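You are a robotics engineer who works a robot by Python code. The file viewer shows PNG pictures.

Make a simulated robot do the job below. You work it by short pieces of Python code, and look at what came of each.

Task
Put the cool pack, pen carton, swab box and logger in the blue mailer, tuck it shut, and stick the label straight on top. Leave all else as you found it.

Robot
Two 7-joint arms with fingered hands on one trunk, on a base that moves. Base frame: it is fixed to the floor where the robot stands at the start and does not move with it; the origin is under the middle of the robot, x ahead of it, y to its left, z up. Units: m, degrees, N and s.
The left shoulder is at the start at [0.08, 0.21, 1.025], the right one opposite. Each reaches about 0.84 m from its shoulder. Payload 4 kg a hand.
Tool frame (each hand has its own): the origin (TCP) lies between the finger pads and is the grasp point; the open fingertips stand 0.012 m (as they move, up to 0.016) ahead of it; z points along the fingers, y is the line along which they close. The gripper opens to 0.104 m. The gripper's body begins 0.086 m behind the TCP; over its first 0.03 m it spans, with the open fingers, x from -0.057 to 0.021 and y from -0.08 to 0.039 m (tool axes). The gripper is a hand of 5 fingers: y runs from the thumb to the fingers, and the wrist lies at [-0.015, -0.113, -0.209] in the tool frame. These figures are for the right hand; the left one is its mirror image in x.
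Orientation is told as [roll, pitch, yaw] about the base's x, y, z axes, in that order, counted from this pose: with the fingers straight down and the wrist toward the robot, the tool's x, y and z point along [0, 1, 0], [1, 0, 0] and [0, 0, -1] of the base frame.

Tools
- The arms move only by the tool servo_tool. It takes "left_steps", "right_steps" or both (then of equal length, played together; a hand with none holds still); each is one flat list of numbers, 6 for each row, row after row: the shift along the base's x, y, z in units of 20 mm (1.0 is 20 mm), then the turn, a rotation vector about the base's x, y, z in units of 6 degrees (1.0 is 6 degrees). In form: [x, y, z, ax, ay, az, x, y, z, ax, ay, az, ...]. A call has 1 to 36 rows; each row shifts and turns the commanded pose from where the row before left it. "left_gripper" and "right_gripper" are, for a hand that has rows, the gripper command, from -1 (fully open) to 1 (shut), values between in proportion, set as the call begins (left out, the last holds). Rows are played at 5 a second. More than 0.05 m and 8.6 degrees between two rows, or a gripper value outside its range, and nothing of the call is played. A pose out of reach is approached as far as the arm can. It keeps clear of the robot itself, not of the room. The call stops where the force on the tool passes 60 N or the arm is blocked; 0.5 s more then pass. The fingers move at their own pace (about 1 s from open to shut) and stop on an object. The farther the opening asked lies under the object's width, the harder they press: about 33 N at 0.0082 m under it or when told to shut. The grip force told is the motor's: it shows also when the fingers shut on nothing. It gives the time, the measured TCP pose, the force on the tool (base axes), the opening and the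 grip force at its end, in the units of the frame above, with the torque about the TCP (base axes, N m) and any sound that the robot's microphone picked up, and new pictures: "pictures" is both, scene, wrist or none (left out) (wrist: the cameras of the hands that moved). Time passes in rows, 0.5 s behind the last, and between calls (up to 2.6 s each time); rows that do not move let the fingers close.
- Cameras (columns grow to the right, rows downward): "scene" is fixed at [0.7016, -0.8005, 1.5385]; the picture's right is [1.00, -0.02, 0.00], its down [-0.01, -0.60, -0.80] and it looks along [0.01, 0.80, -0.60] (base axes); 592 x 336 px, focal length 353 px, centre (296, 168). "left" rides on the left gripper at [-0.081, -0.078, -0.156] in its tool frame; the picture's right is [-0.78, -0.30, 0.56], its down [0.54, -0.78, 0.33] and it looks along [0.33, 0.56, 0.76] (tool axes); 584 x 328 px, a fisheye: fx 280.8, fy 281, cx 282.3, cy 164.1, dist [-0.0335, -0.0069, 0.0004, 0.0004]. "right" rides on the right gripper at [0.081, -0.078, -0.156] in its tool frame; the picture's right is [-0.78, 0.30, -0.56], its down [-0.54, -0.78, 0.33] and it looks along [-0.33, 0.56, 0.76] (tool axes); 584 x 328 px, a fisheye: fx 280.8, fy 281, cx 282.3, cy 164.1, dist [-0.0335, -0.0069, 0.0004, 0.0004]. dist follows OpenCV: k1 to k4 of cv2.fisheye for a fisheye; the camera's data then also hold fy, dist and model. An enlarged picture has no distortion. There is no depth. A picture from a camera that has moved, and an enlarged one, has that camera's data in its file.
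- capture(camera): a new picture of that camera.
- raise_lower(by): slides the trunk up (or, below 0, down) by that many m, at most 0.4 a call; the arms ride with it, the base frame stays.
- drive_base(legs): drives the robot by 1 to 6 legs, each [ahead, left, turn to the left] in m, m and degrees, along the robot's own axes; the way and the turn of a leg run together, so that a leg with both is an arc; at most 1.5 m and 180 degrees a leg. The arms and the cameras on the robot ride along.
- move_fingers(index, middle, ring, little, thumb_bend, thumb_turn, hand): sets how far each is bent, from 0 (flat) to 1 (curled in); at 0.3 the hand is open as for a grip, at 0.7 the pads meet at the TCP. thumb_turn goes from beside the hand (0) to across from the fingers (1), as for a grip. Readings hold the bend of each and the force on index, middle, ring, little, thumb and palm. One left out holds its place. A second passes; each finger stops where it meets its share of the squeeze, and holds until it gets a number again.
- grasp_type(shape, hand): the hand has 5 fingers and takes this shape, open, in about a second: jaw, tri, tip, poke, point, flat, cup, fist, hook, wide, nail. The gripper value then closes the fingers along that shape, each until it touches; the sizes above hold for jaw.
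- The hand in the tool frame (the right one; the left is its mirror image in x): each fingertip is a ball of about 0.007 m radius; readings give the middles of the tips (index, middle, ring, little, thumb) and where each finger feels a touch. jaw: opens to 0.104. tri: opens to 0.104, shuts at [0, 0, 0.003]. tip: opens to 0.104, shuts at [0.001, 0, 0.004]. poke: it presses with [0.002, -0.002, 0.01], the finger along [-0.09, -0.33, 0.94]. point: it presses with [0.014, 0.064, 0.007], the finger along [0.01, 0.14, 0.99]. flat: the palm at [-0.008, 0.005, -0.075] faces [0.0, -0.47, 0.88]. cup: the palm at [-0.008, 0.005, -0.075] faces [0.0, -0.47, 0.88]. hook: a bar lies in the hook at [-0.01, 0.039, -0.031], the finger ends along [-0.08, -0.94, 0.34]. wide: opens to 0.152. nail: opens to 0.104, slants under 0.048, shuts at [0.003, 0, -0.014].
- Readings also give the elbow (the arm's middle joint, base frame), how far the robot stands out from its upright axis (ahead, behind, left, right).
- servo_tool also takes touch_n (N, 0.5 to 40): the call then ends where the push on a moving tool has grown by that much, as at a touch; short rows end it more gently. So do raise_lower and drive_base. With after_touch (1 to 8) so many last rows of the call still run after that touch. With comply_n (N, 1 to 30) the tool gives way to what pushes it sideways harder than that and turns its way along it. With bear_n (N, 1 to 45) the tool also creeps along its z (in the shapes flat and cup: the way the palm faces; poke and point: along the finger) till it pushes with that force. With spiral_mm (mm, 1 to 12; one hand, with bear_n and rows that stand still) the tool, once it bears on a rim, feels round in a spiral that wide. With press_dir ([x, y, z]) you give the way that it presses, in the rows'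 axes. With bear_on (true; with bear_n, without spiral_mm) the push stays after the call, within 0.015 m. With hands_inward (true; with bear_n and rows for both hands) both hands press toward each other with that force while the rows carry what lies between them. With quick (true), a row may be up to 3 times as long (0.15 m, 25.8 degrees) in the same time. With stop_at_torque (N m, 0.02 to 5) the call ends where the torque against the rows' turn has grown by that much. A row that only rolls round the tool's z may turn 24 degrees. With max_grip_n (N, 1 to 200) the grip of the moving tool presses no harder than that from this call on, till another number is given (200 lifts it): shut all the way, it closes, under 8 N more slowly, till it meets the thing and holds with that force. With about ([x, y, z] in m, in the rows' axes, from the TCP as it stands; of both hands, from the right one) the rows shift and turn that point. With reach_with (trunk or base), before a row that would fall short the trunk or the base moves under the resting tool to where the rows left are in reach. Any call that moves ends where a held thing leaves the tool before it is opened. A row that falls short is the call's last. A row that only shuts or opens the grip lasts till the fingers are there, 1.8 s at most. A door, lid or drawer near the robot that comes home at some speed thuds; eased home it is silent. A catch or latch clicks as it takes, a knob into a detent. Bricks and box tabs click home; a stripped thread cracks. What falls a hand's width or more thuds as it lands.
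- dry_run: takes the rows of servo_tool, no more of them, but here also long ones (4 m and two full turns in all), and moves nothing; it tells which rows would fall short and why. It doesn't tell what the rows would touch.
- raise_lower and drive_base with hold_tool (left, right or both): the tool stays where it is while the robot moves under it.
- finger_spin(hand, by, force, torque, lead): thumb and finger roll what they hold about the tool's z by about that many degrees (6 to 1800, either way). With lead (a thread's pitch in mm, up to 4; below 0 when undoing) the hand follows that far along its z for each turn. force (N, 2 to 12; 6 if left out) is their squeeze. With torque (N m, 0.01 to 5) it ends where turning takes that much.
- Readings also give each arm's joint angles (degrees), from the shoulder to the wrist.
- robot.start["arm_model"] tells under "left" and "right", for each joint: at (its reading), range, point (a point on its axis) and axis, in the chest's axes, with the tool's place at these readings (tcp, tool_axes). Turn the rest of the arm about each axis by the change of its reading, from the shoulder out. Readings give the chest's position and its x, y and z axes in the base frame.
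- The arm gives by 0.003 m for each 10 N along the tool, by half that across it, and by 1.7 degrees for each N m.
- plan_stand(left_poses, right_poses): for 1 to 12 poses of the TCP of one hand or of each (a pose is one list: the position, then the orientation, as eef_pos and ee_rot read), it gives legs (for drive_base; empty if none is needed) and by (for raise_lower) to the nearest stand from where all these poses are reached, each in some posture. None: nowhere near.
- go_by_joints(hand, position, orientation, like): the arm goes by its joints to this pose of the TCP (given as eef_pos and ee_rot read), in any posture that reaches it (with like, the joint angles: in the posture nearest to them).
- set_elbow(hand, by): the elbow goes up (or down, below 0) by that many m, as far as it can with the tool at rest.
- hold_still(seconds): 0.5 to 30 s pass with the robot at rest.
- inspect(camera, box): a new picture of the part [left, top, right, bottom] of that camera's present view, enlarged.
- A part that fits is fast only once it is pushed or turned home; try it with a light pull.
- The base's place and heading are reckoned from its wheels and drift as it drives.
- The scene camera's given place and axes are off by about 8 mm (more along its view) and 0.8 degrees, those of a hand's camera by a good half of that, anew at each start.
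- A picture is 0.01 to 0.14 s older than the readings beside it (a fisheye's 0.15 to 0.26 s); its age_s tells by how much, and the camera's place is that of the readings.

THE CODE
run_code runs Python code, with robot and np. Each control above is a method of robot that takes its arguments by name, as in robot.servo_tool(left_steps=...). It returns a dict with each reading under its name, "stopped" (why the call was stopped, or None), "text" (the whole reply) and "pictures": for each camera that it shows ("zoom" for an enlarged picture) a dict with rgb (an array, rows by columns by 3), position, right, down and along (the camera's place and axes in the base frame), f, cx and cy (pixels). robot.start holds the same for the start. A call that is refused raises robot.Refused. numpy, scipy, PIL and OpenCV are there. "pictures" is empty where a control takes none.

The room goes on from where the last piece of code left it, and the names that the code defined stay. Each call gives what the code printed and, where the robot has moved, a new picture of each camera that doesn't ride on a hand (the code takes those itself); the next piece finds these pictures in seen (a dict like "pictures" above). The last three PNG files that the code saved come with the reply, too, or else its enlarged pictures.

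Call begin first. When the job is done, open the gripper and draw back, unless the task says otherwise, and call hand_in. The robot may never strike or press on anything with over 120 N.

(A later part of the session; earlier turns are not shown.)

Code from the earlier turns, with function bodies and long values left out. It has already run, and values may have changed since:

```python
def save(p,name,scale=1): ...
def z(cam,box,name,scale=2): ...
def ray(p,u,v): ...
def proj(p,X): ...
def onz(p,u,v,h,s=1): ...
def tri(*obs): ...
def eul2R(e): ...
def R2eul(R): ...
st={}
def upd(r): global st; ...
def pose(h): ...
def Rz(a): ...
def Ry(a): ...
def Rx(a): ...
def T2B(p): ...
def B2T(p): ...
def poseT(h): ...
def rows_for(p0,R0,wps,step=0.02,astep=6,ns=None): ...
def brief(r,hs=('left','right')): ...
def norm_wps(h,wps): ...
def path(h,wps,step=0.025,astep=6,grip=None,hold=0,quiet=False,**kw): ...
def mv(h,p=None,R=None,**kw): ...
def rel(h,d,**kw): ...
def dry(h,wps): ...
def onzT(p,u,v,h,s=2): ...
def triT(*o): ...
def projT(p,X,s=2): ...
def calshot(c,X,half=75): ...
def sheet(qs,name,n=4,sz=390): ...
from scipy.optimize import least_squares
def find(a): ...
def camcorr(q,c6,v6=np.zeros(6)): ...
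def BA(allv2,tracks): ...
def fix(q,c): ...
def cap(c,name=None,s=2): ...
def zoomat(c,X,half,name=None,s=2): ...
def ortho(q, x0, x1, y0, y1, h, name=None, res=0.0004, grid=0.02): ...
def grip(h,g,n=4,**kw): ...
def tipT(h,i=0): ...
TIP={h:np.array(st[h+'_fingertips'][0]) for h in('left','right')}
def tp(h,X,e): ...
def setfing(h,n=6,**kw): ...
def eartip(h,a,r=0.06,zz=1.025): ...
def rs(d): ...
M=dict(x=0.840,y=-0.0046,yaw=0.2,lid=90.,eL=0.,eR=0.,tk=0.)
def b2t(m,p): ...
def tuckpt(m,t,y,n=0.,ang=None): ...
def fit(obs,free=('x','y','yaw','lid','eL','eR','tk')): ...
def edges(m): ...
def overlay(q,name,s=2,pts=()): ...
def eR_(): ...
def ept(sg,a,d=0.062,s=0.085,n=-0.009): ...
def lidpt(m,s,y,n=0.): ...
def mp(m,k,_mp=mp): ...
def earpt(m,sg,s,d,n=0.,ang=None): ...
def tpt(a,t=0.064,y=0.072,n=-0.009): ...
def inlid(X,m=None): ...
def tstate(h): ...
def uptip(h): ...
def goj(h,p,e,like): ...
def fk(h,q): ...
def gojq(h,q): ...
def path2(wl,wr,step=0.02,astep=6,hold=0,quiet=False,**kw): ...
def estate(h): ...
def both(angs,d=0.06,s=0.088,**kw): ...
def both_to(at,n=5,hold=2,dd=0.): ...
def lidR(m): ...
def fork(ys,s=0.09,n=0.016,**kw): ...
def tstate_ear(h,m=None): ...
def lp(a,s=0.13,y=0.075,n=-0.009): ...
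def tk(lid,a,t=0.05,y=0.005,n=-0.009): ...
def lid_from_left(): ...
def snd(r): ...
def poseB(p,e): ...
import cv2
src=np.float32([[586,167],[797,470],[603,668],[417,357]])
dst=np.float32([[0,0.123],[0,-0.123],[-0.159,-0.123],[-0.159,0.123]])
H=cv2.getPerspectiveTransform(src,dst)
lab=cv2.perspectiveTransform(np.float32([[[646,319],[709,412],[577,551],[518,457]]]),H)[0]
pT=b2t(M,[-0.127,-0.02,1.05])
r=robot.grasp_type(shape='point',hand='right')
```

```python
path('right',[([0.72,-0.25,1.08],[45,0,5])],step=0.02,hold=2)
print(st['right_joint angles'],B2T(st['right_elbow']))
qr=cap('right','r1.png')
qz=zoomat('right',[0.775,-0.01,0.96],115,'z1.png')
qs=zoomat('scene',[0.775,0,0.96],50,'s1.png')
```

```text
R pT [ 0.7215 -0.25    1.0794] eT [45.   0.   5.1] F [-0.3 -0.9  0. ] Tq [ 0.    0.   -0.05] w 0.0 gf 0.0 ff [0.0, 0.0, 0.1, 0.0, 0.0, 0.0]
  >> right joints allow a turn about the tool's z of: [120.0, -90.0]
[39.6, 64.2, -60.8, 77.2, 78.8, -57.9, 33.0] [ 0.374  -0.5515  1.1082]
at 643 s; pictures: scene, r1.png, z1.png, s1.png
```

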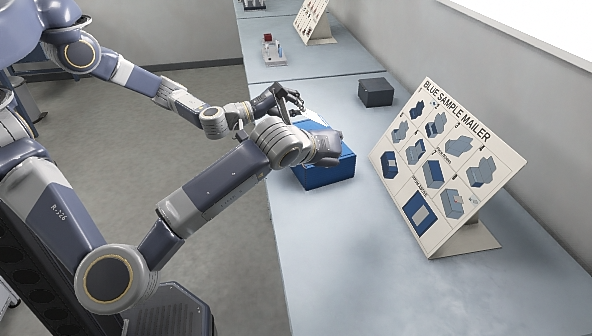

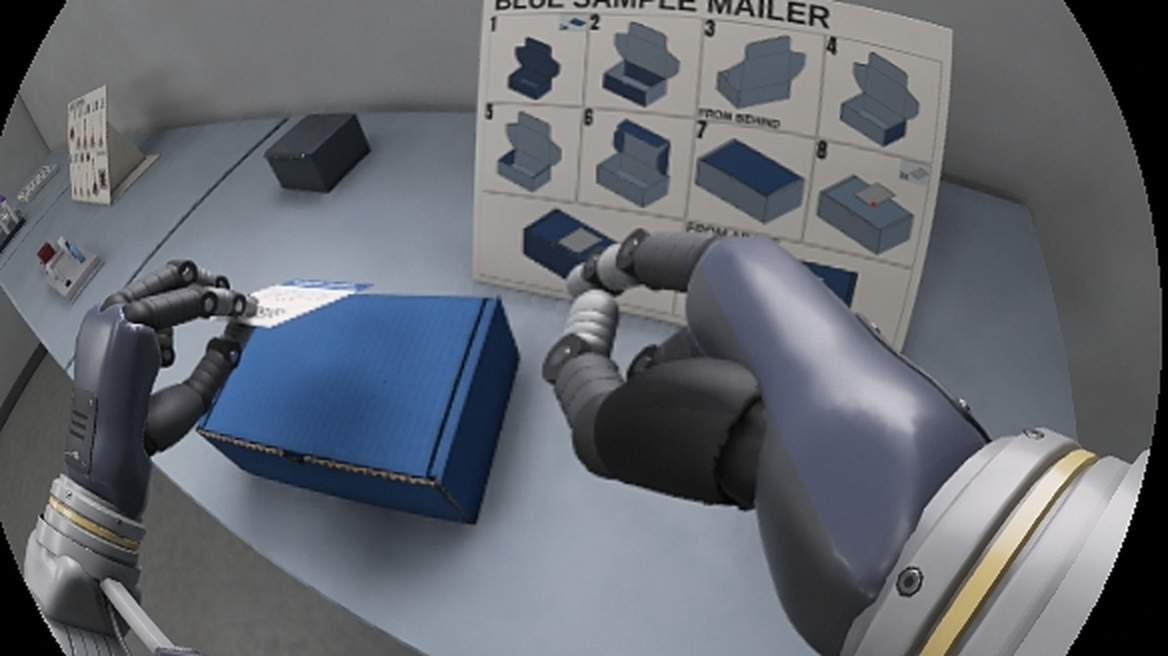

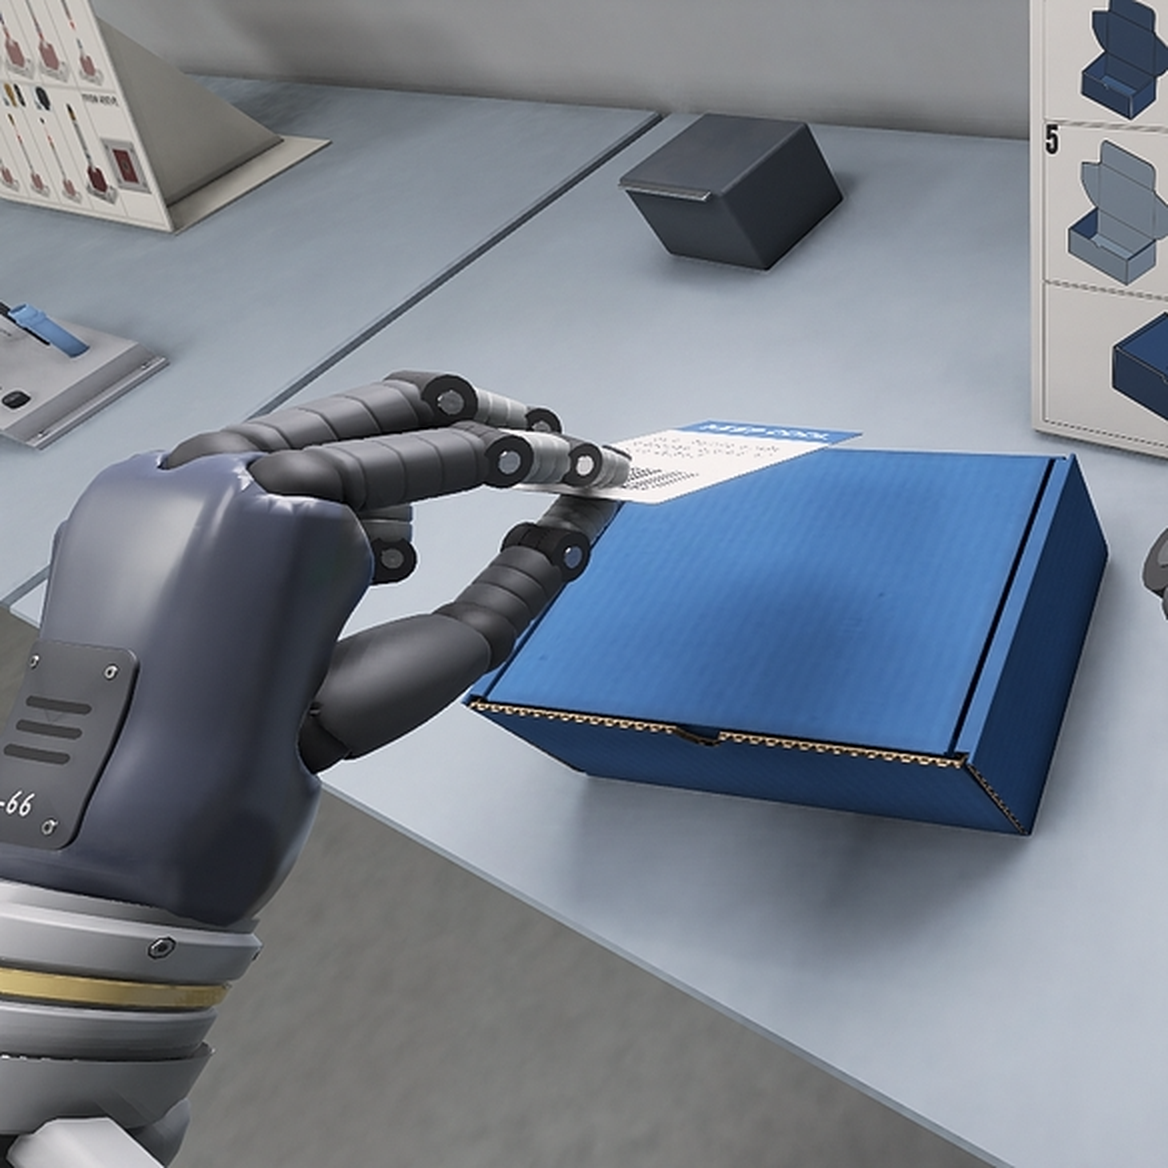

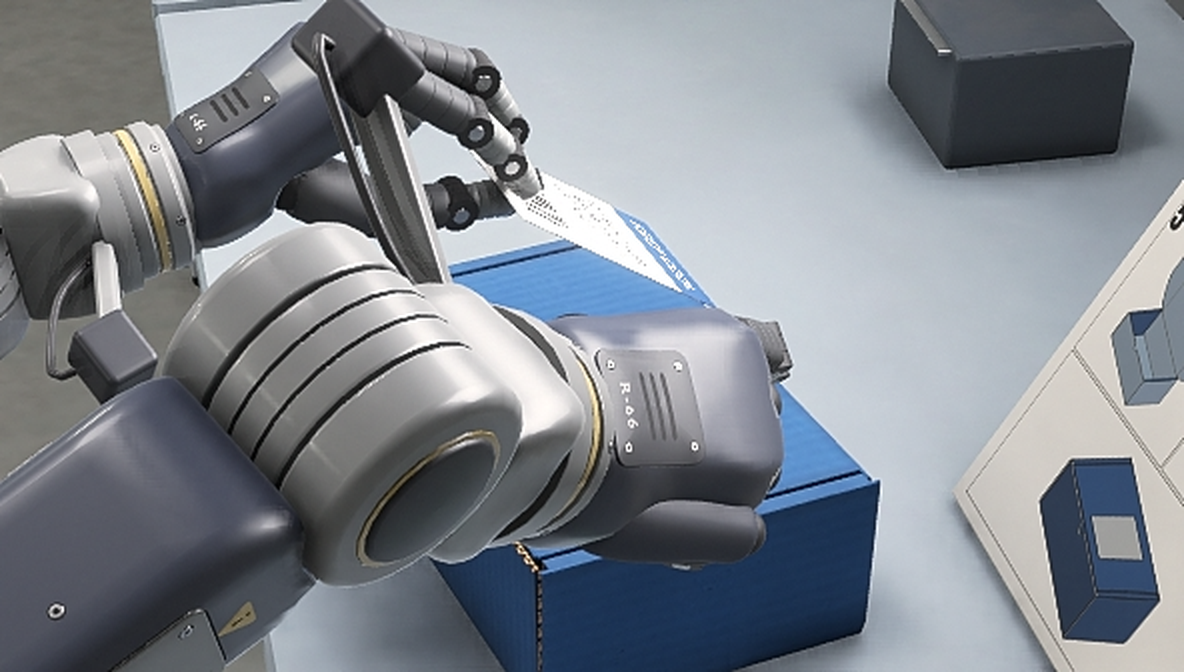

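```python
pts={'FLtop':(464,703),'FRtop':(968,766),'BRtop':(1073,455),'FRbot':(1030,835),'FLbot':(586,774),'BRbot':(1109,553)}
for k,v in pts.items(): print(k,onzT(qz,*v,0.934 if 'top' in k else 0.8505))
M0=dict(M)
fit([(qz,pts)],['x','y','yaw']);print(M)
qc=zoomat('left',[0.775,-0.02,1.02],80,'z2.png')
```

```text
FLtop [0.6713 0.108  0.934 ]
FRtop [ 0.7251 -0.1321  0.934 ]
BRtop [ 0.8813 -0.0973  0.934 ]
FRbot [ 0.7269 -0.1316  0.8505]
FLbot [0.6718 0.1095 0.8505]
BRbot [ 0.8818 -0.097   0.8505]
{'x': 0.8531, 'y': 0.0217, 'yaw': 12.6, 'lid': 0.0, 'eL': 90.6, 'eR': 95.8, 'tk': 104.0, 'bw': -3.2} rms mm 0.32
{'x': np.float64(0.8531233367621002), 'y': np.float64(0.021731279026131093), 'yaw': np.float64(12.620869777838847), 'lid': 0, 'eL': np.float64(90.61121847439648), 'eR': np.float64(95.77850666337906), 'tk': 104, 'bw': np.float64(-3.16522673078137)}
at 643 s; pictures: z2.png
```

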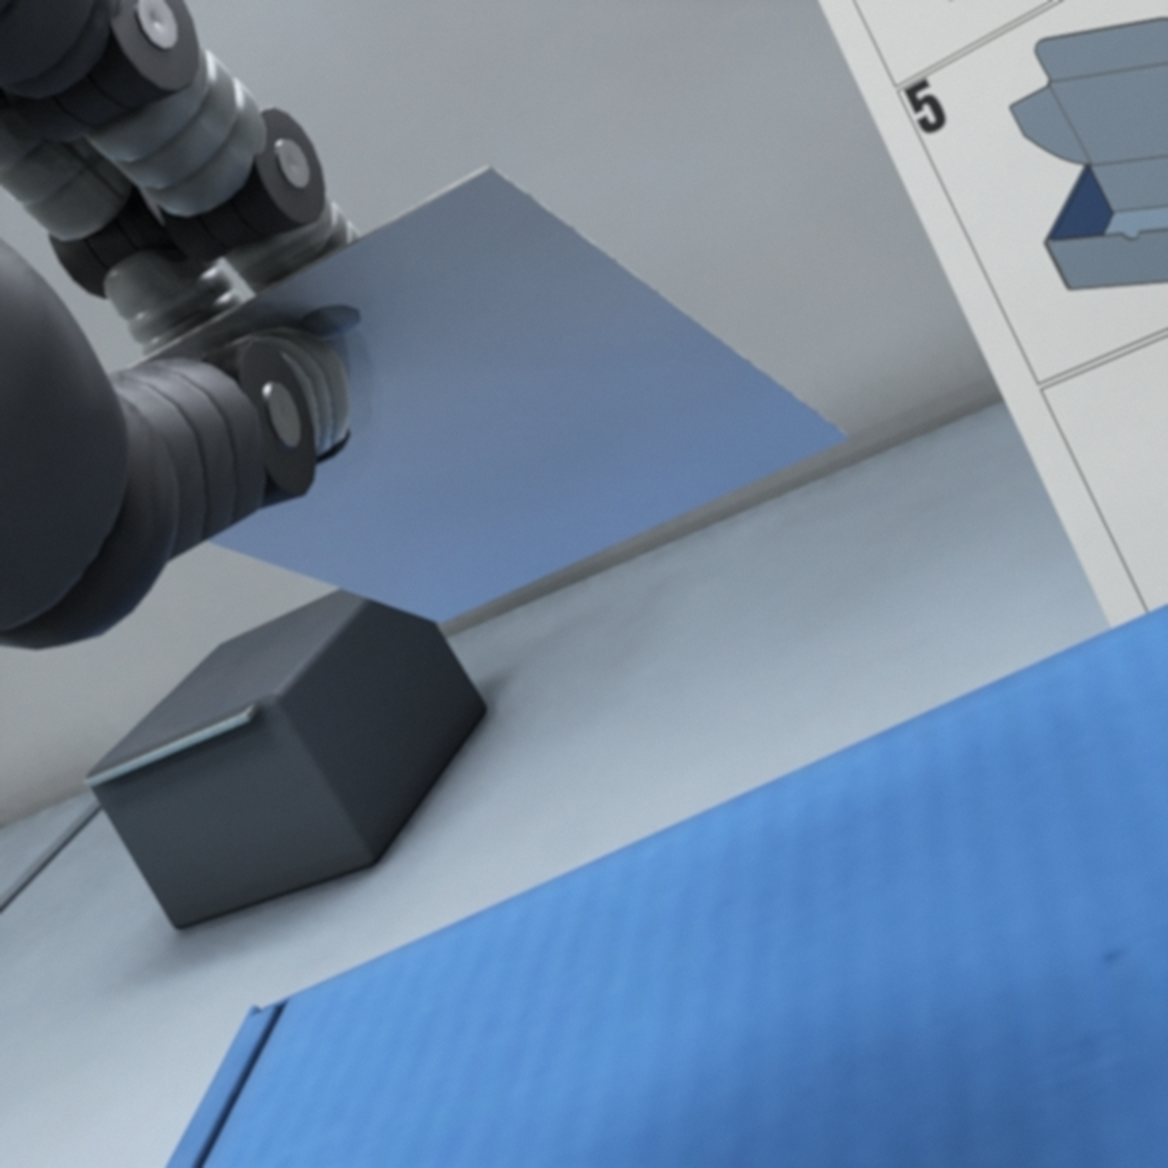

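```python
from scipy.spatial.transform import Rotation as Ro
LC={'NL':np.array([-.0565,.0373,0]),'NR':np.array([-.0565,-.0373,0]),'FL':np.array([.0565,.0373,0]),'FR':np.array([.0565,-.0373,0])}
def t2b(X):
    o=b2t(M,[0,0,0]);return Rz(M['yaw']).T@(np.array(X)-o)
def fitlab(obs,x0):
    def r(x):
        R=Ro.from_euler('xyz',x[3:],degrees=True).as_matrix();out=[]
        for q,d in obs:
            for k,uv in d.items():
                o,dd=ray(q,(uv[0]+.5)/2-.5,(uv[1]+.5)/2-.5);X=T2B(b2t(M,x[:3]+R@LC[k]))-o;out+=list((X-dd*(X@dd))*1000)
        return np.array(out)
    s=least_squares(r,x0,x_scale=[.001]*3+[.5]*3)
    R=Ro.from_euler('xyz',s.x[3:],degrees=True).as_matrix()
    print('centre',s.x[:3].round(4),'rpy',s.x[3:].round(1),'rms',np.sqrt(np.mean(s.fun**2)*1.5).round(2))
    for k in LC: print(' ',k,(s.x[:3]+R@LC[k]).round(4))
    return s.x
print(b2t(M,[0,0,0]))
x=fitlab([(qz,{'FL':(709,420),'FR':(863,433),'NR':(655,504)}),(qc,{'NR':(490,167),'FR':(849,436),'FL':(442,624)}),(qs,{'FR':(712,309),'FL':(633,218),'NR':(517,213)})],[-0.08,-0.02,1.02,0,30,0])
x2=fitlab([(qz,{'FL':(709,420),'FR':(863,433),'NR':(655,504)}),(qc,{'NR':(490,167),'FR':(849,436),'FL':(442,624)})],[-0.08,-0.02,1.02,0,30,0])
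print(t2b(poseT('left')[0]),R2eul(poseT('left')[1]))
```

```text
[0.8531 0.0217 0.    ]
centre [-0.0941 -0.022   1.033 ] rpy [ 3.5 36.   1.2] rms 1.58
  NL [-0.1393  0.0142  1.068 ]
  NR [-0.1404 -0.0603  1.0643]
  FL [-0.0479  0.0162  1.0016]
  FR [-0.0489 -0.0583  0.998 ]
centre [-0.0906 -0.0209  1.0314] rpy [ 3.2 35.8  0.9] rms 0.69
  NL [-0.1358  0.0156  1.0661]
  NR [-0.137  -0.0589  1.0628]
  FL [-0.0441  0.0171  1.0001]
  FR [-0.0454 -0.0574  0.9968]
[-0.1293 -0.0214  1.0613] [  0.2  -60.    12.34]
at 643 s; pictures: none, as the robot has not moved
```

```python
pL,RL=poseT('left')
far=b2t(M,[-0.0448,-0.0201,0.9985]); FE=RL.T@(far-pL); print(FE)
Rb=Rz(M['yaw'])
Rn=Rz(1.0)@Rb@Rx(-2.6)@Rb.T@RL; print(R2eul(Rn))
tgt=b2t(M,[-0.0226,-0.0195,0.943])
path('left',[(tgt+[0,0,0.03]-Rn@FE,Rn),(tgt-Rn@FE,Rn)],step=0.006,astep=1.5,hold=3)
qz=zoomat('right',[0.775,-0.01,0.95],85,'z1.png')
qc=zoomat('left',b2t(M,[-0.06,-0.02,0.965]),80,'z2.png')
```

```text
[ 0.0014 -0.0121  0.1046]
[ -4.9913 -59.9107  17.8345]
L pT [ 0.7534 -0.0209  1.0046] eT [ -5.  -59.9  17.8] F [0.3 0.5 0.2] Tq [ 0.04 -0.02 -0.02] w 0.0003 gf 6.6 ff [2.5, 2.2, 0.0, 0.0, 4.7, 0.1]
  >> left joints allow a turn about the tool's z of: [110.0, -310.0]
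at 646 s; pictures: scene, z1.png, z2.png
```

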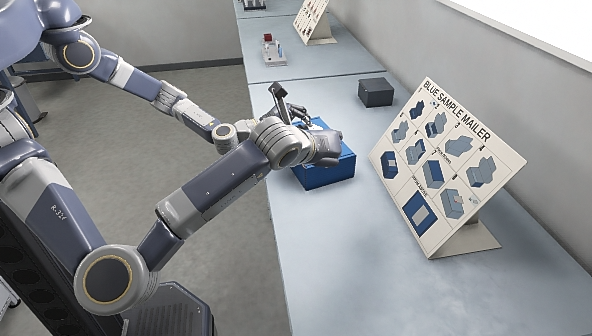

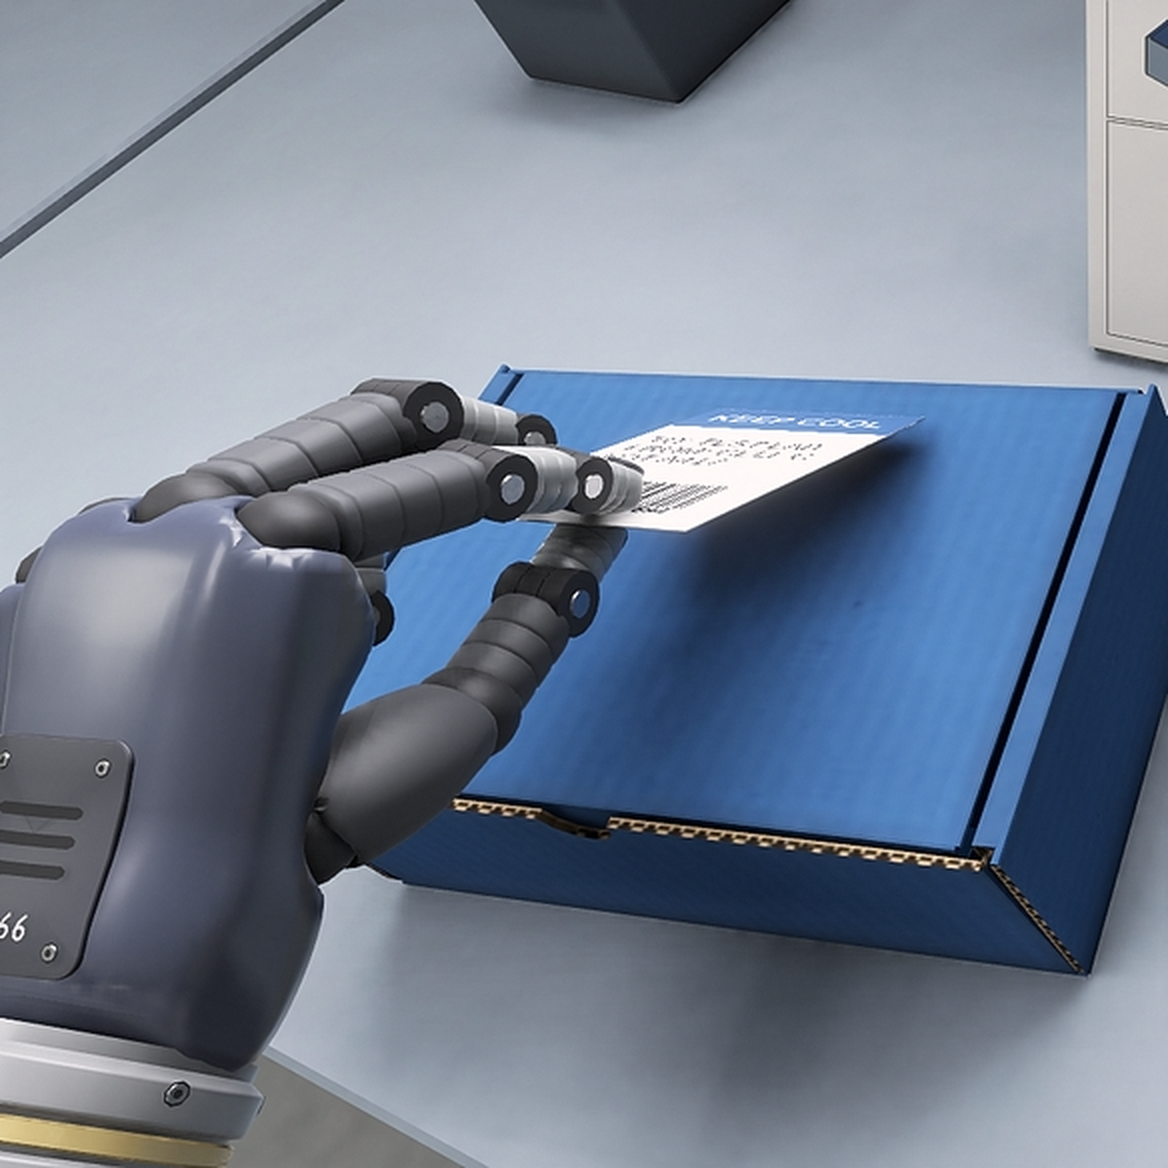

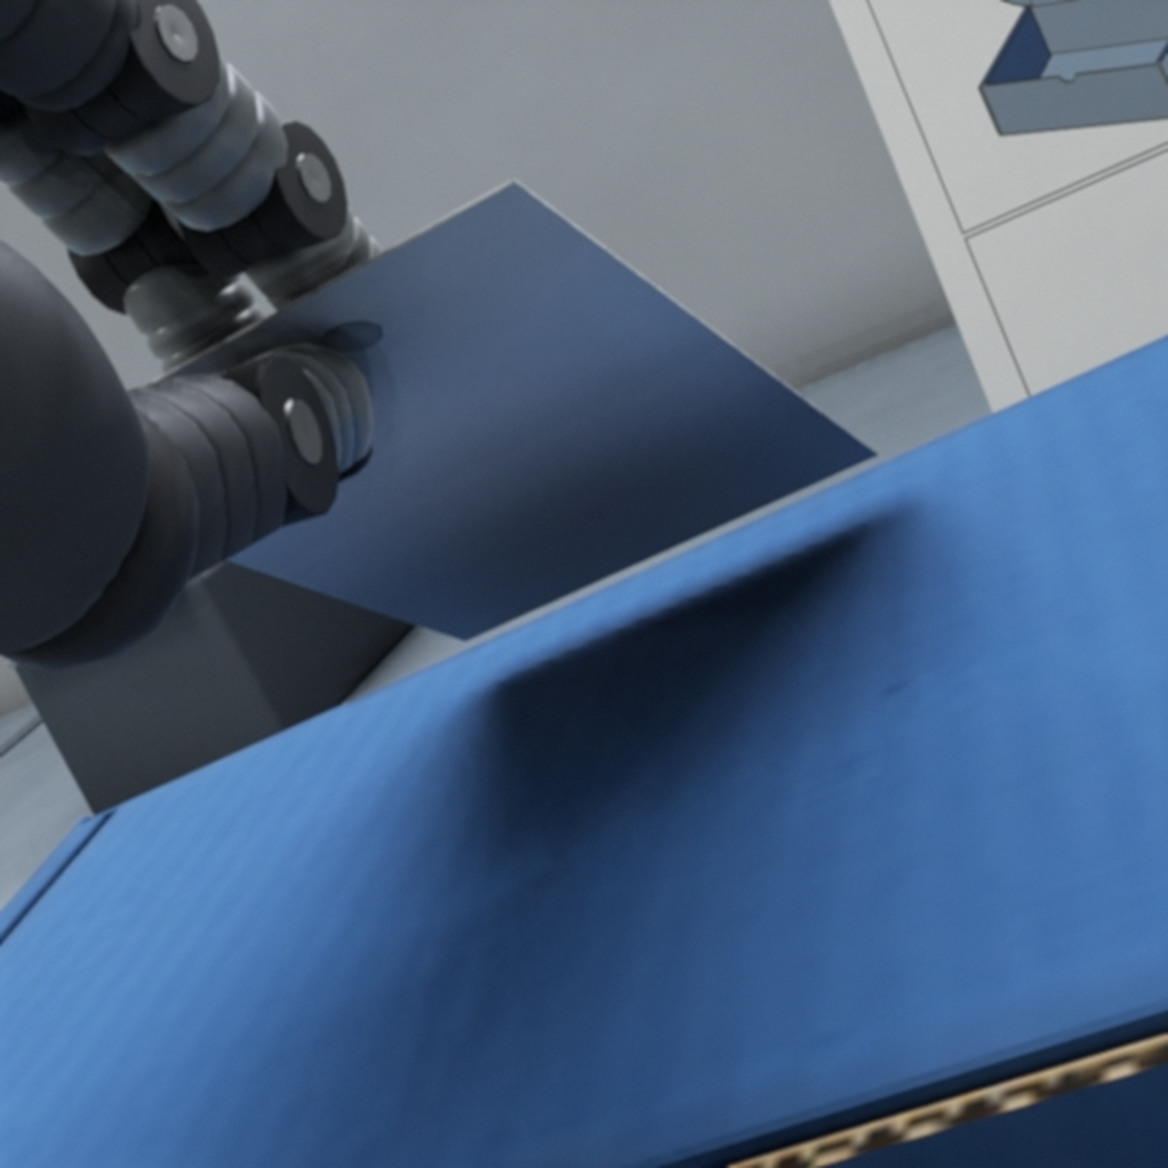

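```python
print(st['left_joint angles'],B2T(st['left_elbow']))
x2=fitlab([(qz,{'FL':(712,408),'FR':(925,416),'NR':(685,532)}),(qc,{'NR':(514,180),'FR':(877,454),'FL':(465,639)})],[-0.08,-0.02,0.98,0,30,0])
print(onzT(qz,504,366,0.934),t2b(onzT(qz,504,366,0.934)),t2b(onzT(qz,1154,385,0.934)),t2b(onzT(qz,992,865,0.934)))
print(t2b(poseT('left')[0]),[t2b(tipT('left',i)) for i in (0,1,4)])
```

```text
[33.0, 44.2, -91.2, 81.6, -56.3, -66.9, 103.2] [0.3372 0.1812 1.0334]
centre [-0.0693 -0.0188  0.975 ] rpy [ 0.2 35.4  0.3] rms 1.43
  NL [-0.1155  0.0183  1.0079]
  NR [-0.1153 -0.0563  1.0076]
  FL [-0.0234  0.0187  0.9424]
  FR [-0.0231 -0.0559  0.9422]
[0.8255 0.1426 0.934 ] [-0.0006  0.124   0.934 ] [ 0.001  -0.1223  0.934 ] [-0.1589 -0.122   0.934 ]
[-0.1067 -0.0198  1.0046] [array([-0.1006, -0.0277,  1.0071]), array([-0.1015, -0.0106,  1.0082]), array([-0.1079, -0.0206,  0.9971])]
at 646 s; pictures: none, as the robot has not moved
```

```python
def arc(a,y=-0.0208,fx=-0.0228,fz=0.9342): 
    a=np.radians(a);return b2t(M,[fx-0.1025*np.cos(a),y,fz+0.1025*np.sin(a)+0.003])
r=path('left',[(arc(a),Rn) for a in (35.4,32,28,24,20)],step=0.003,hold=3,touch_n=4)
print(snd(r),t2b(poseT('left')[0]),st['left_joint angles'])
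qz=zoomat('right',[0.775,-0.01,0.95],85,'z1.png')
qc=zoomat('left',b2t(M,[-0.06,-0.02,0.95]),80,'z2.png')
```

```text
L pT [ 0.7418 -0.0241  0.9712] eT [ -5.  -60.1  17.9] F [-0.1  0.5  0.3] Tq [ 0.02 -0.02  0.02] w 0.0002 gf 6.4 ff [2.3, 2.4, 0.0, 0.1, 4.6, 0.1]
  >> left joints allow a turn about the tool's z of: [120.0, -310.0]
[] [-0.1186 -0.0205  0.9712] [33.3, 41.4, -94.3, 78.4, -60.5, -68.1, 108.1]
at 650 s; pictures: scene, z1.png, z2.png
```

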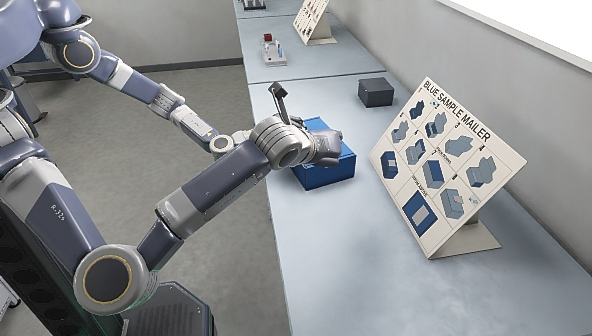

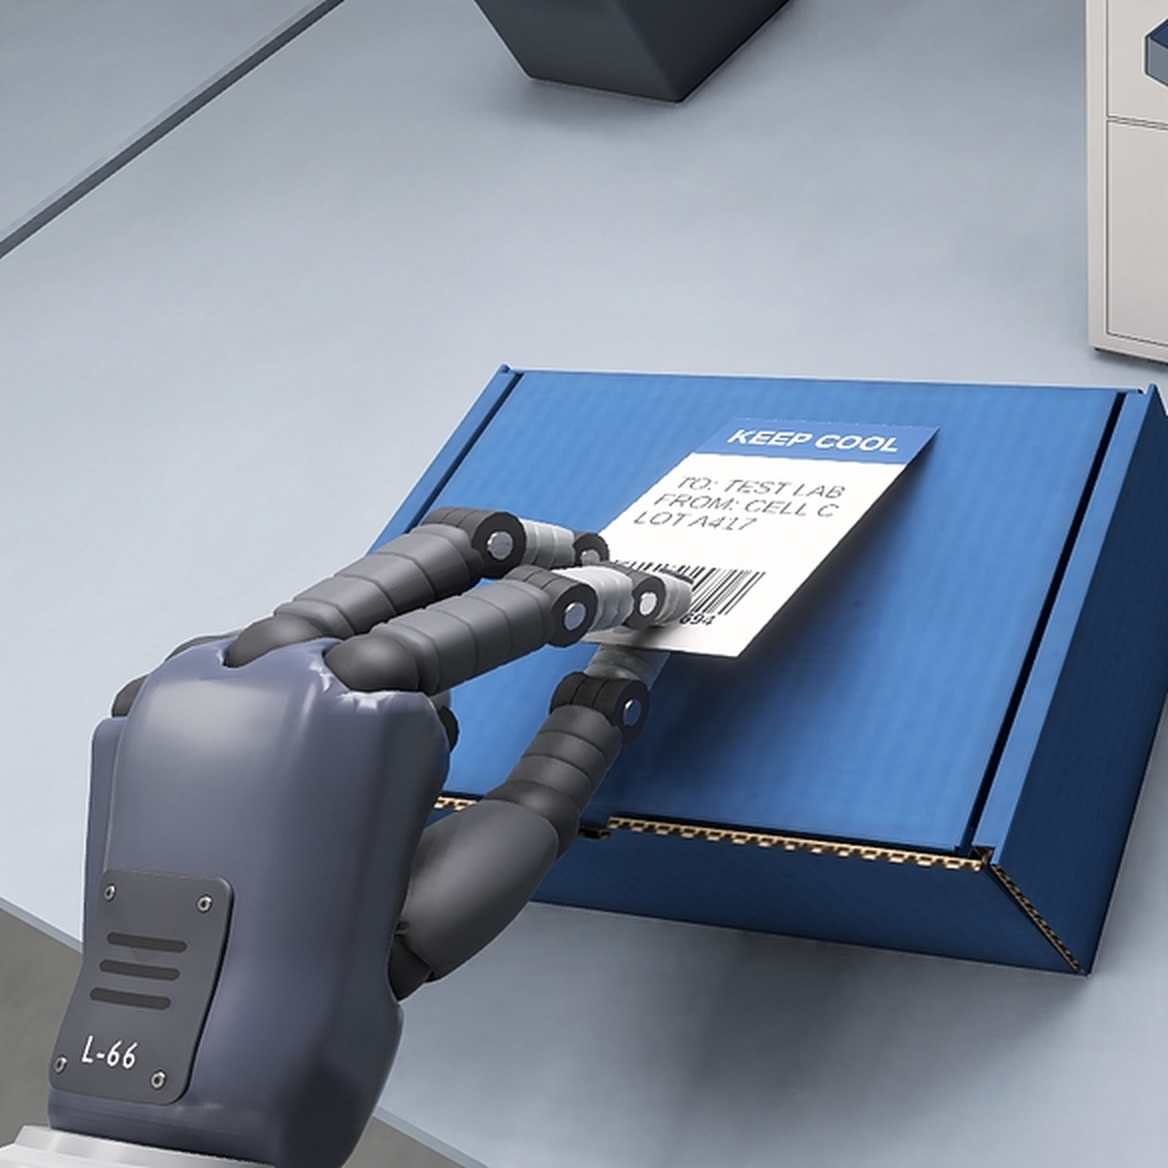

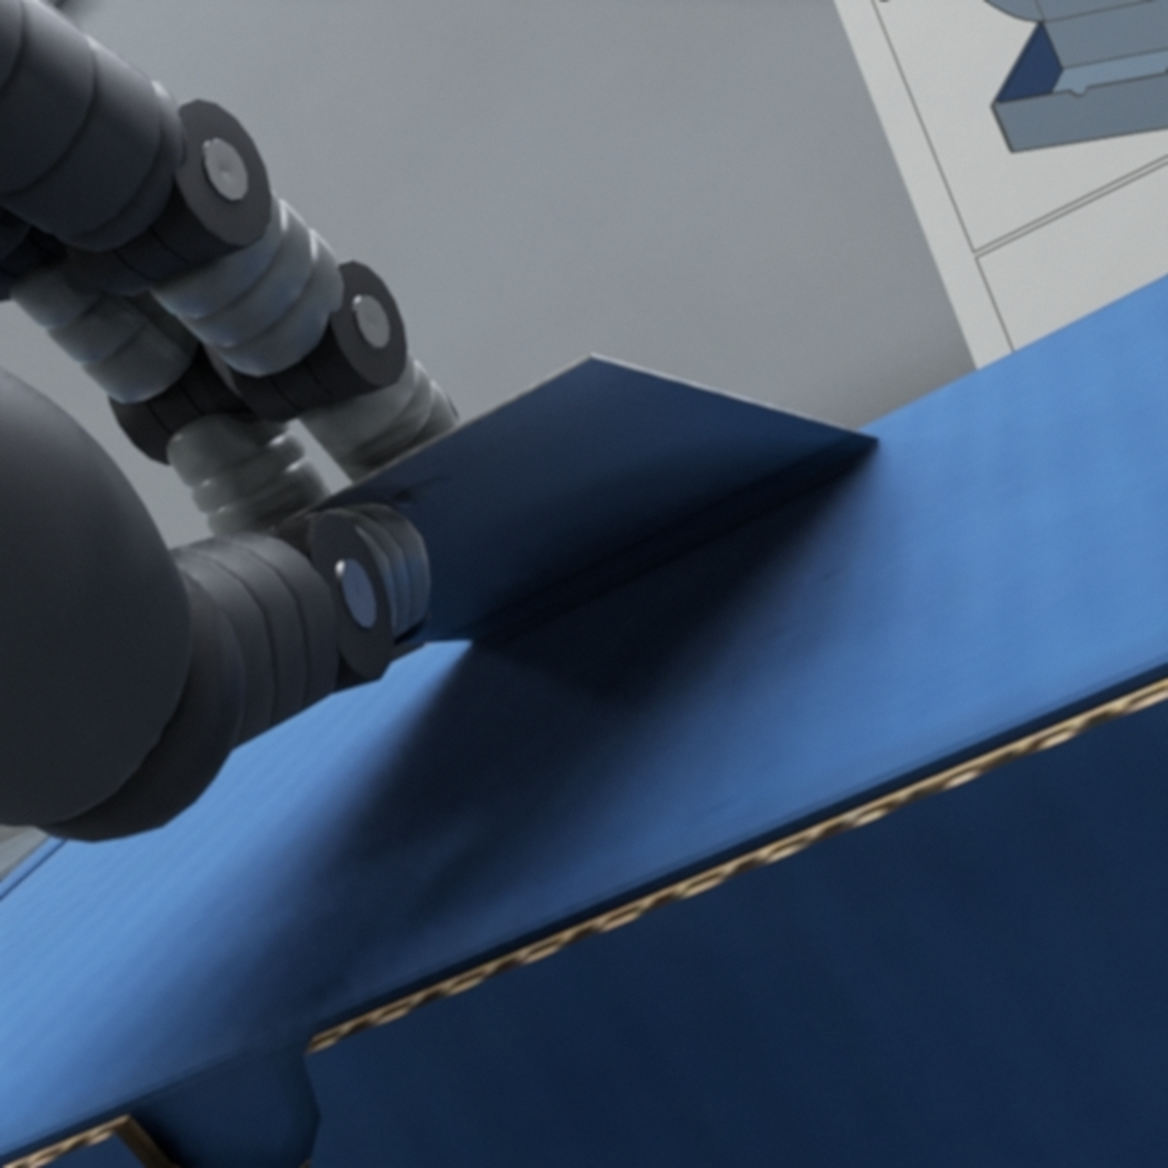

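```python
x2=fitlab([(qz,{'FL':(735,418),'FR':(938,427),'NR':(739,657)}),(qc,{'NR':(592,355),'FR':(879,438),'FL':(472,640)})],[-0.08,-0.02,0.96,0,20,0])
print(t2b(onzT(qz,735,418,0.9345)),t2b(onzT(qz,938,427,0.9345)))
r=path('left',[(arc(a),Rn) for a in (17,14,11.5)],step=0.002,hold=3,touch_n=2.5)
print(snd(r),t2b(poseT('left')[0]),st['left_joint angles'])
qz=zoomat('right',[0.775,-0.01,0.95],85,'z1.png')
qc=zoomat('left',b2t(M,[-0.09,-0.02,0.945]),80,'z2.png')
```

```text
centre [-0.0746 -0.0199  0.9537] rpy [-0.  19.3 -0. ] rms 0.88
  NL [-0.1279  0.0174  0.9723]
  NR [-0.1279 -0.0572  0.9724]
  FL [-0.0212  0.0173  0.9349]
  FR [-0.0213 -0.0573  0.935 ]
[-0.0204  0.0192  0.9345] [-0.0204 -0.055   0.9345]
L pT [ 0.738  -0.026   0.9594] eT [ -5.  -60.1  17.9] F [-0.5 -1.3  0.2] Tq [0.01 0.01 0.  ] w 0.0001 gf 5.9 ff [3.0, 2.1, 0.0, 0.0, 4.8, 0.1]
  >> left joints allow a turn about the tool's z of: [120.0, -310.0]
[] [-0.1228 -0.0214  0.9594] [33.0, 40.1, -95.2, 76.6, -62.3, -68.5, 110.2]
at 652 s; pictures: scene, z1.png, z2.png
```

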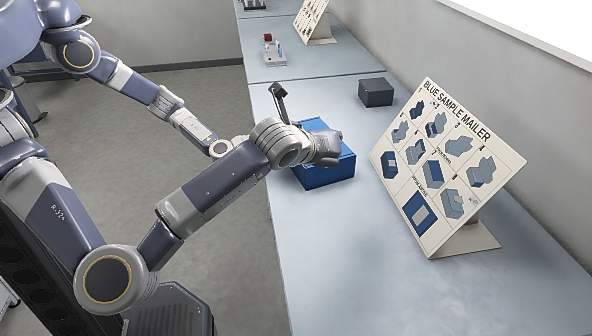

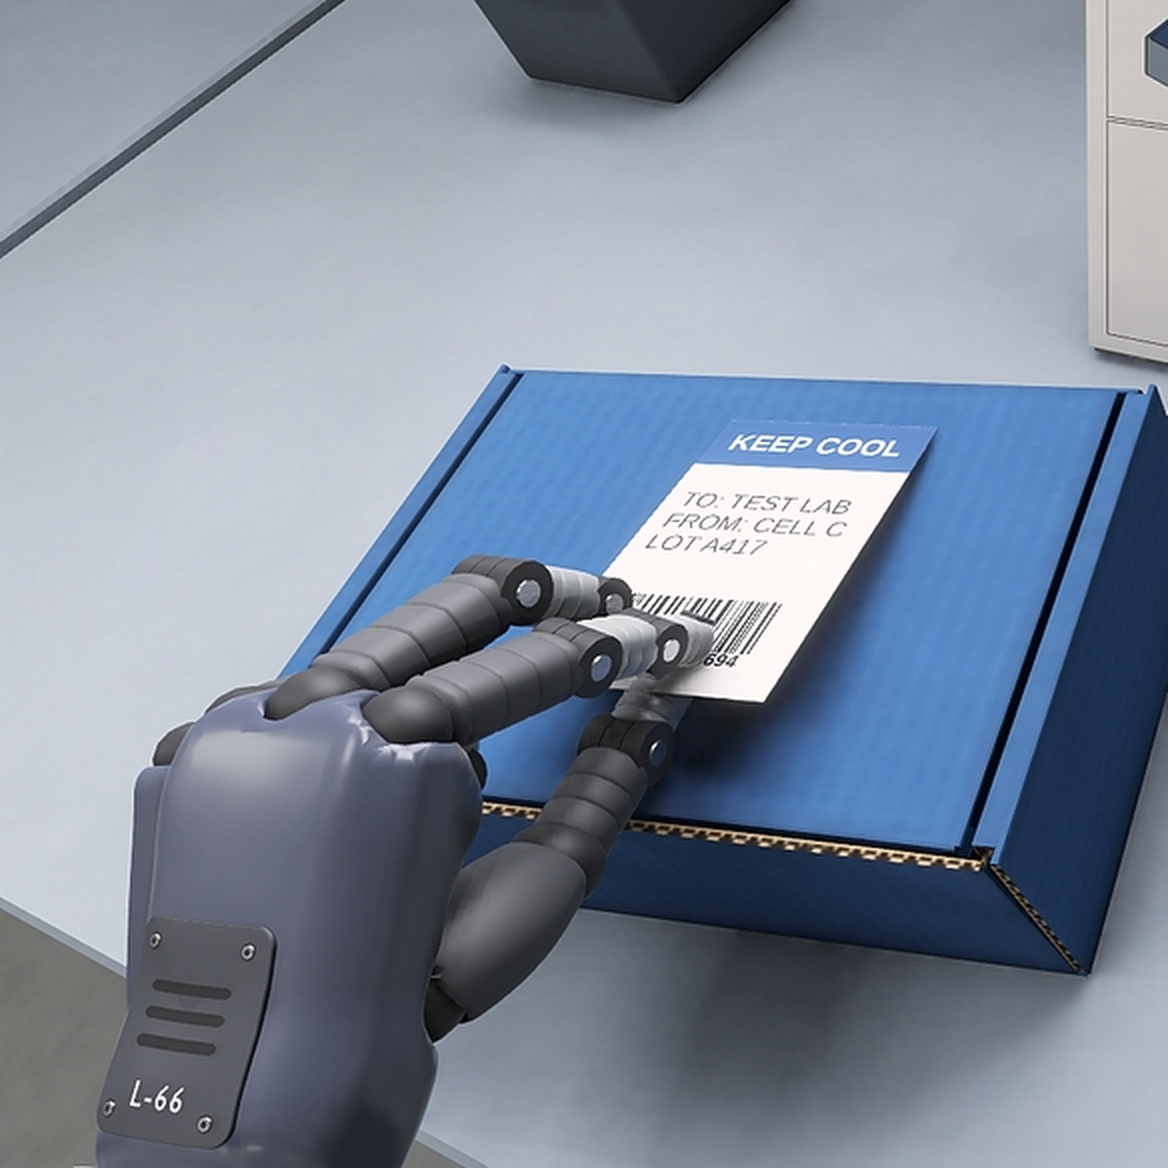

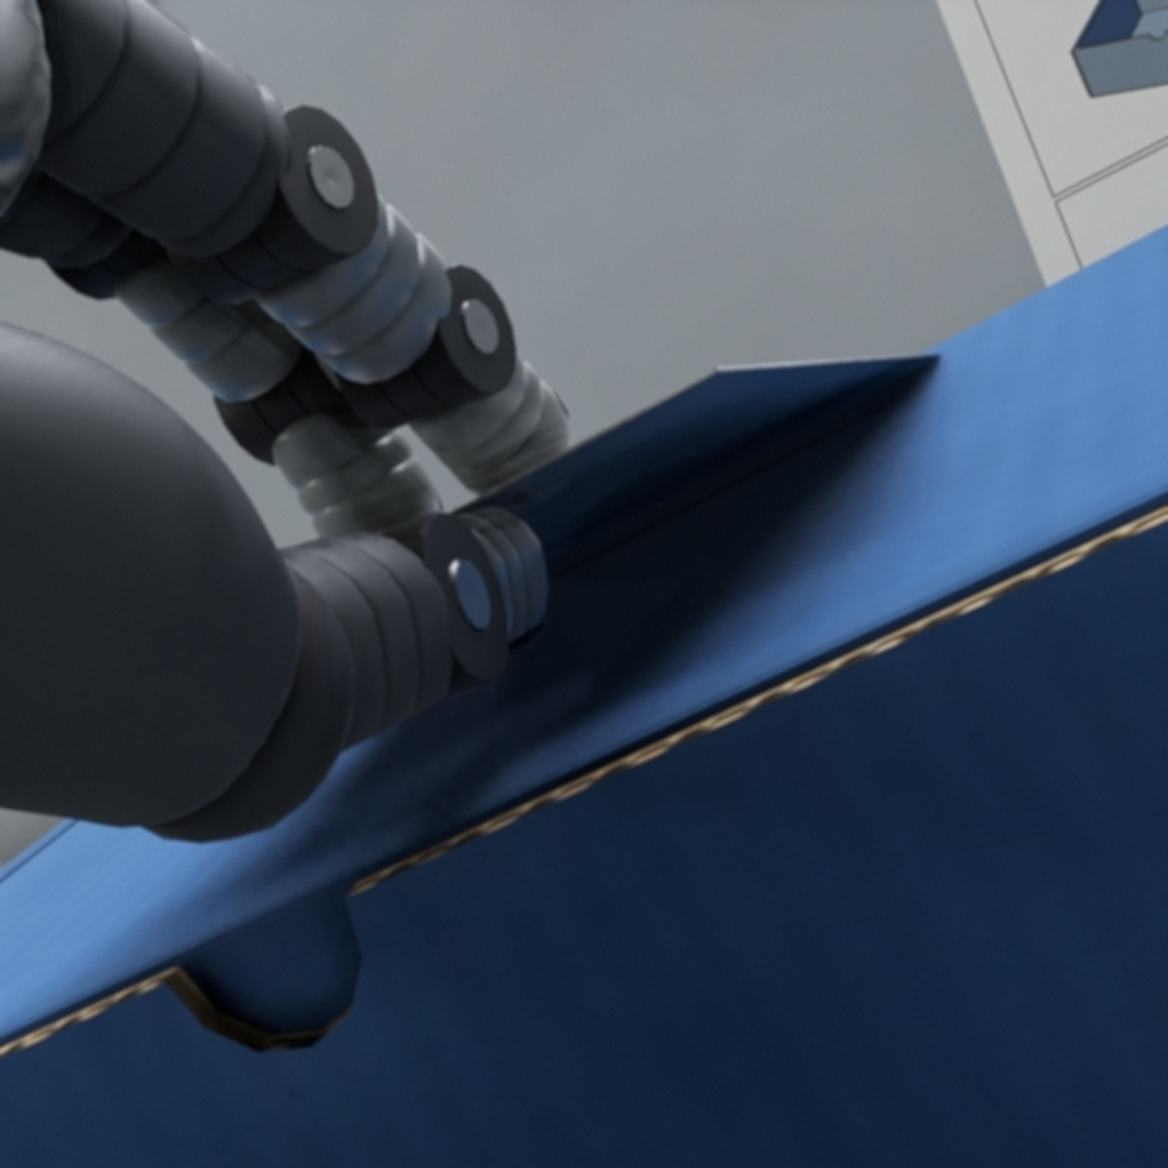

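```python
uptip('right');print(TIP['right'],st['left_bend'])
eP=[3,-6,50]
Xp=b2t(M,[-0.034,-0.02,0.9445])
w=[tp('right',Xp+[0.0,-0.08,0.12],[20,-3,30]),tp('right',Xp+[0,0,0.05],eP),tp('right',Xp,eP)]
print(dry('right',w)['text'][:200])
```

```text
[0.0137 0.0623 0.0007] [0.7, 0.71, 1.0, 1.0, 0.69, 1.0]
every row is in reach
right fingertips at the last pose, as now bent (base frame): [[0.813, 0.122, 0.946], [0.798, 0.044, 0.995], [0.809, 0.033, 0.999], [0.819, 0.026, 1.002], [0.793, 0.094, 0.97]]
every row is in reach
right fingertips at the last pose, as now bent (base frame): [[0.813, 0.122, 0.946], [0.798, 0.044, 0.995], [0.809, 0.033, 0.999], [0.819, 0.026, 1.002], [0.793, 0.094, 0.97]]
at 652 s; pictures: scene
```

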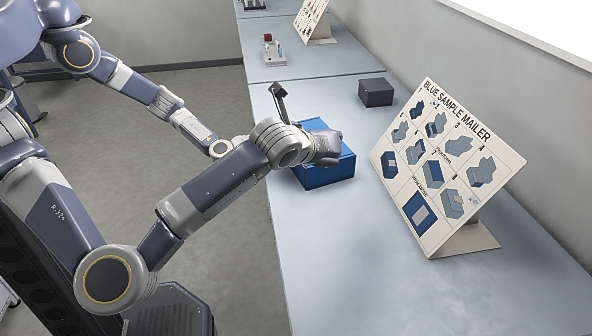

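```python
path('right',w[:2],step=0.015,astep=4,hold=2)
print(st['right_joint angles'],B2T(st['right_elbow']),t2b(tipT('right')),t2b(poseT('left')[0]))
qr=cap('right','r1.png');ql=cap('left','l1.png')
```

```text
R pT [ 0.7914 -0.0612  0.9901] eT [ 3.1 -6.  49.6] F [-0.4 -0.3 -0.3] Tq [ 0.01 -0.    0.  ] w 0.0 gf 0.0 ff [0.1, 0.1, 0.0, 0.0, 0.0, 0.0]
  >> right joints allow a turn about the tool's z of: [80.0, -10.0]
[-8.0, 78.4, -63.1, 24.0, 81.5, -50.9, -26.8] [ 0.4689 -0.3478  1.1769] [-0.0371 -0.0192  0.9967] [-0.1232 -0.0203  0.9586]
at 657 s; pictures: scene, r1.png, l1.png
```

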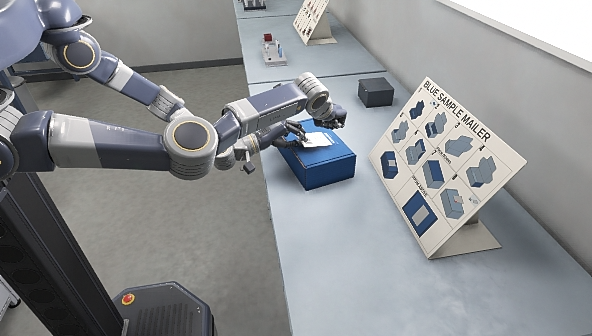

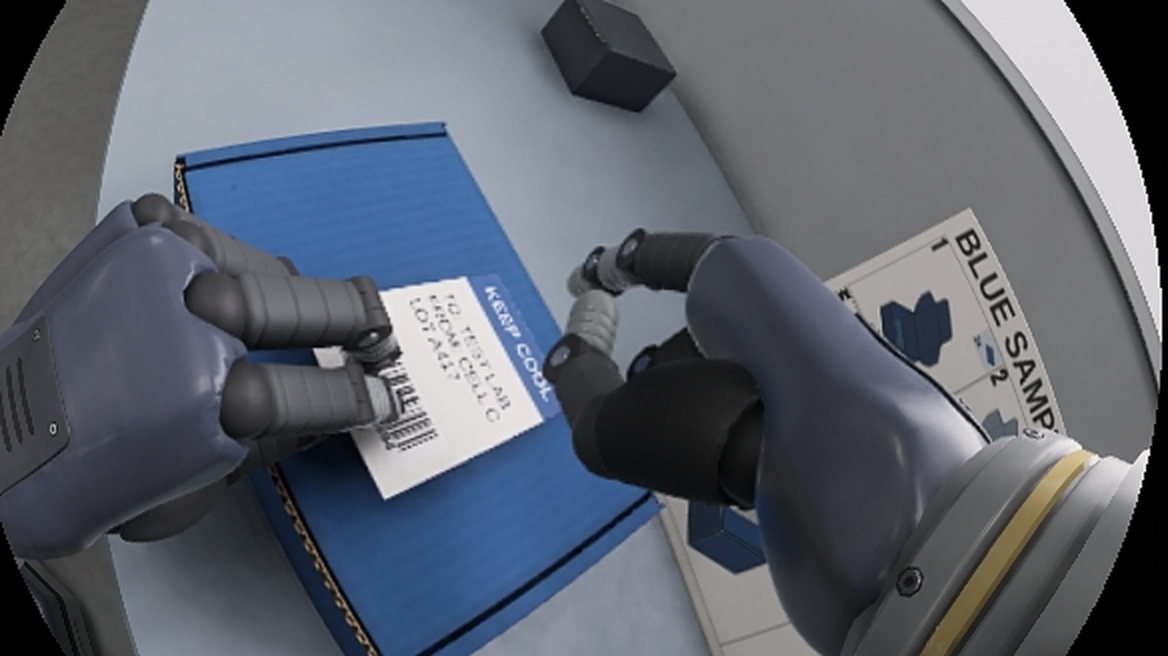

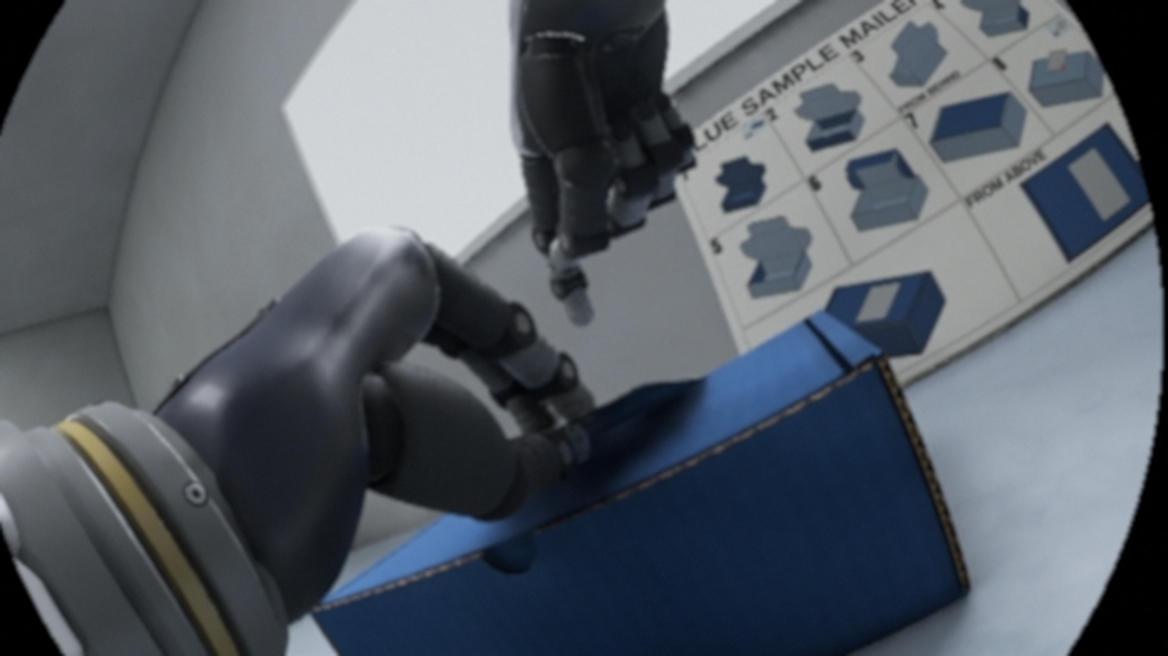

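```python
uptip('right')
Xp=b2t(M,[-0.033,-0.02,0.9445])
r=path('right',[tp('right',Xp+[0,0,0.012],eP)],step=0.008,hold=3,touch_n=4)
print(st['right_joint angles'],t2b(tipT('right')),t2b(poseT('left')[0]))
r=path('right',[tp('right',Xp+[0,0,-0.002],eP)],step=0.002,hold=3,touch_n=2.5)
print(st['right_joint angles'],t2b(tipT('right')),t2b(poseT('left')[0]),snd(r));brief(r,('left',))
qr=cap('right','r1.png');qc=zoomat('left',b2t(M,[-0.09,-0.02,0.945]),80,'z2.png')
```

```text
R pT [ 0.7982 -0.0612  0.9485] eT [ 2.9 -6.  50.2] F [-0.4 -0.  -0.6] Tq [ 0.01 -0.04  0.01] w 0.0 gf 0.0 ff [0.0, 0.0, 0.0, 0.0, 0.0, 0.0]
  >> right joints allow a turn about the tool's z of: [70.0, 0.0]
[-11.9, 76.3, -59.7, 15.0, 83.6, -47.7, -35.6] [-0.031  -0.0202  0.955 ] [-0.1233 -0.0202  0.9587]
R pT [ 0.7961 -0.0613  0.9365] eT [ 3.1 -6.2 50.1] F [ 0.5 -0.2  1.2] Tq [ 0.07 -0.04 -0.05] w 0.0 gf 0.1 ff [1.0, 0.0, 0.0, 0.0, 0.1, 0.0]
  >> right joints allow a turn about the tool's z of: [70.0, 0.0]
[-12.1, 75.1, -59.2, 14.7, 83.6, -46.6, -36.5] [-0.0324 -0.0193  0.9436] [-0.1234 -0.0202  0.9586] []
L pT [ 0.7372 -0.0249  0.9586] eT [ -5.1 -60.1  18.2] F [-0.3  0.1  0.4] Tq [-0.06 -0.05 -0.03] w 0.0 gf 5.9 ff [4.1, 1.4, 0.0, 0.1, 5.3, 0.1]
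  >> right joints allow a turn about the tool's z of: [70.0, 0.0]
at 662 s; pictures: scene, r1.png, z2.png
```

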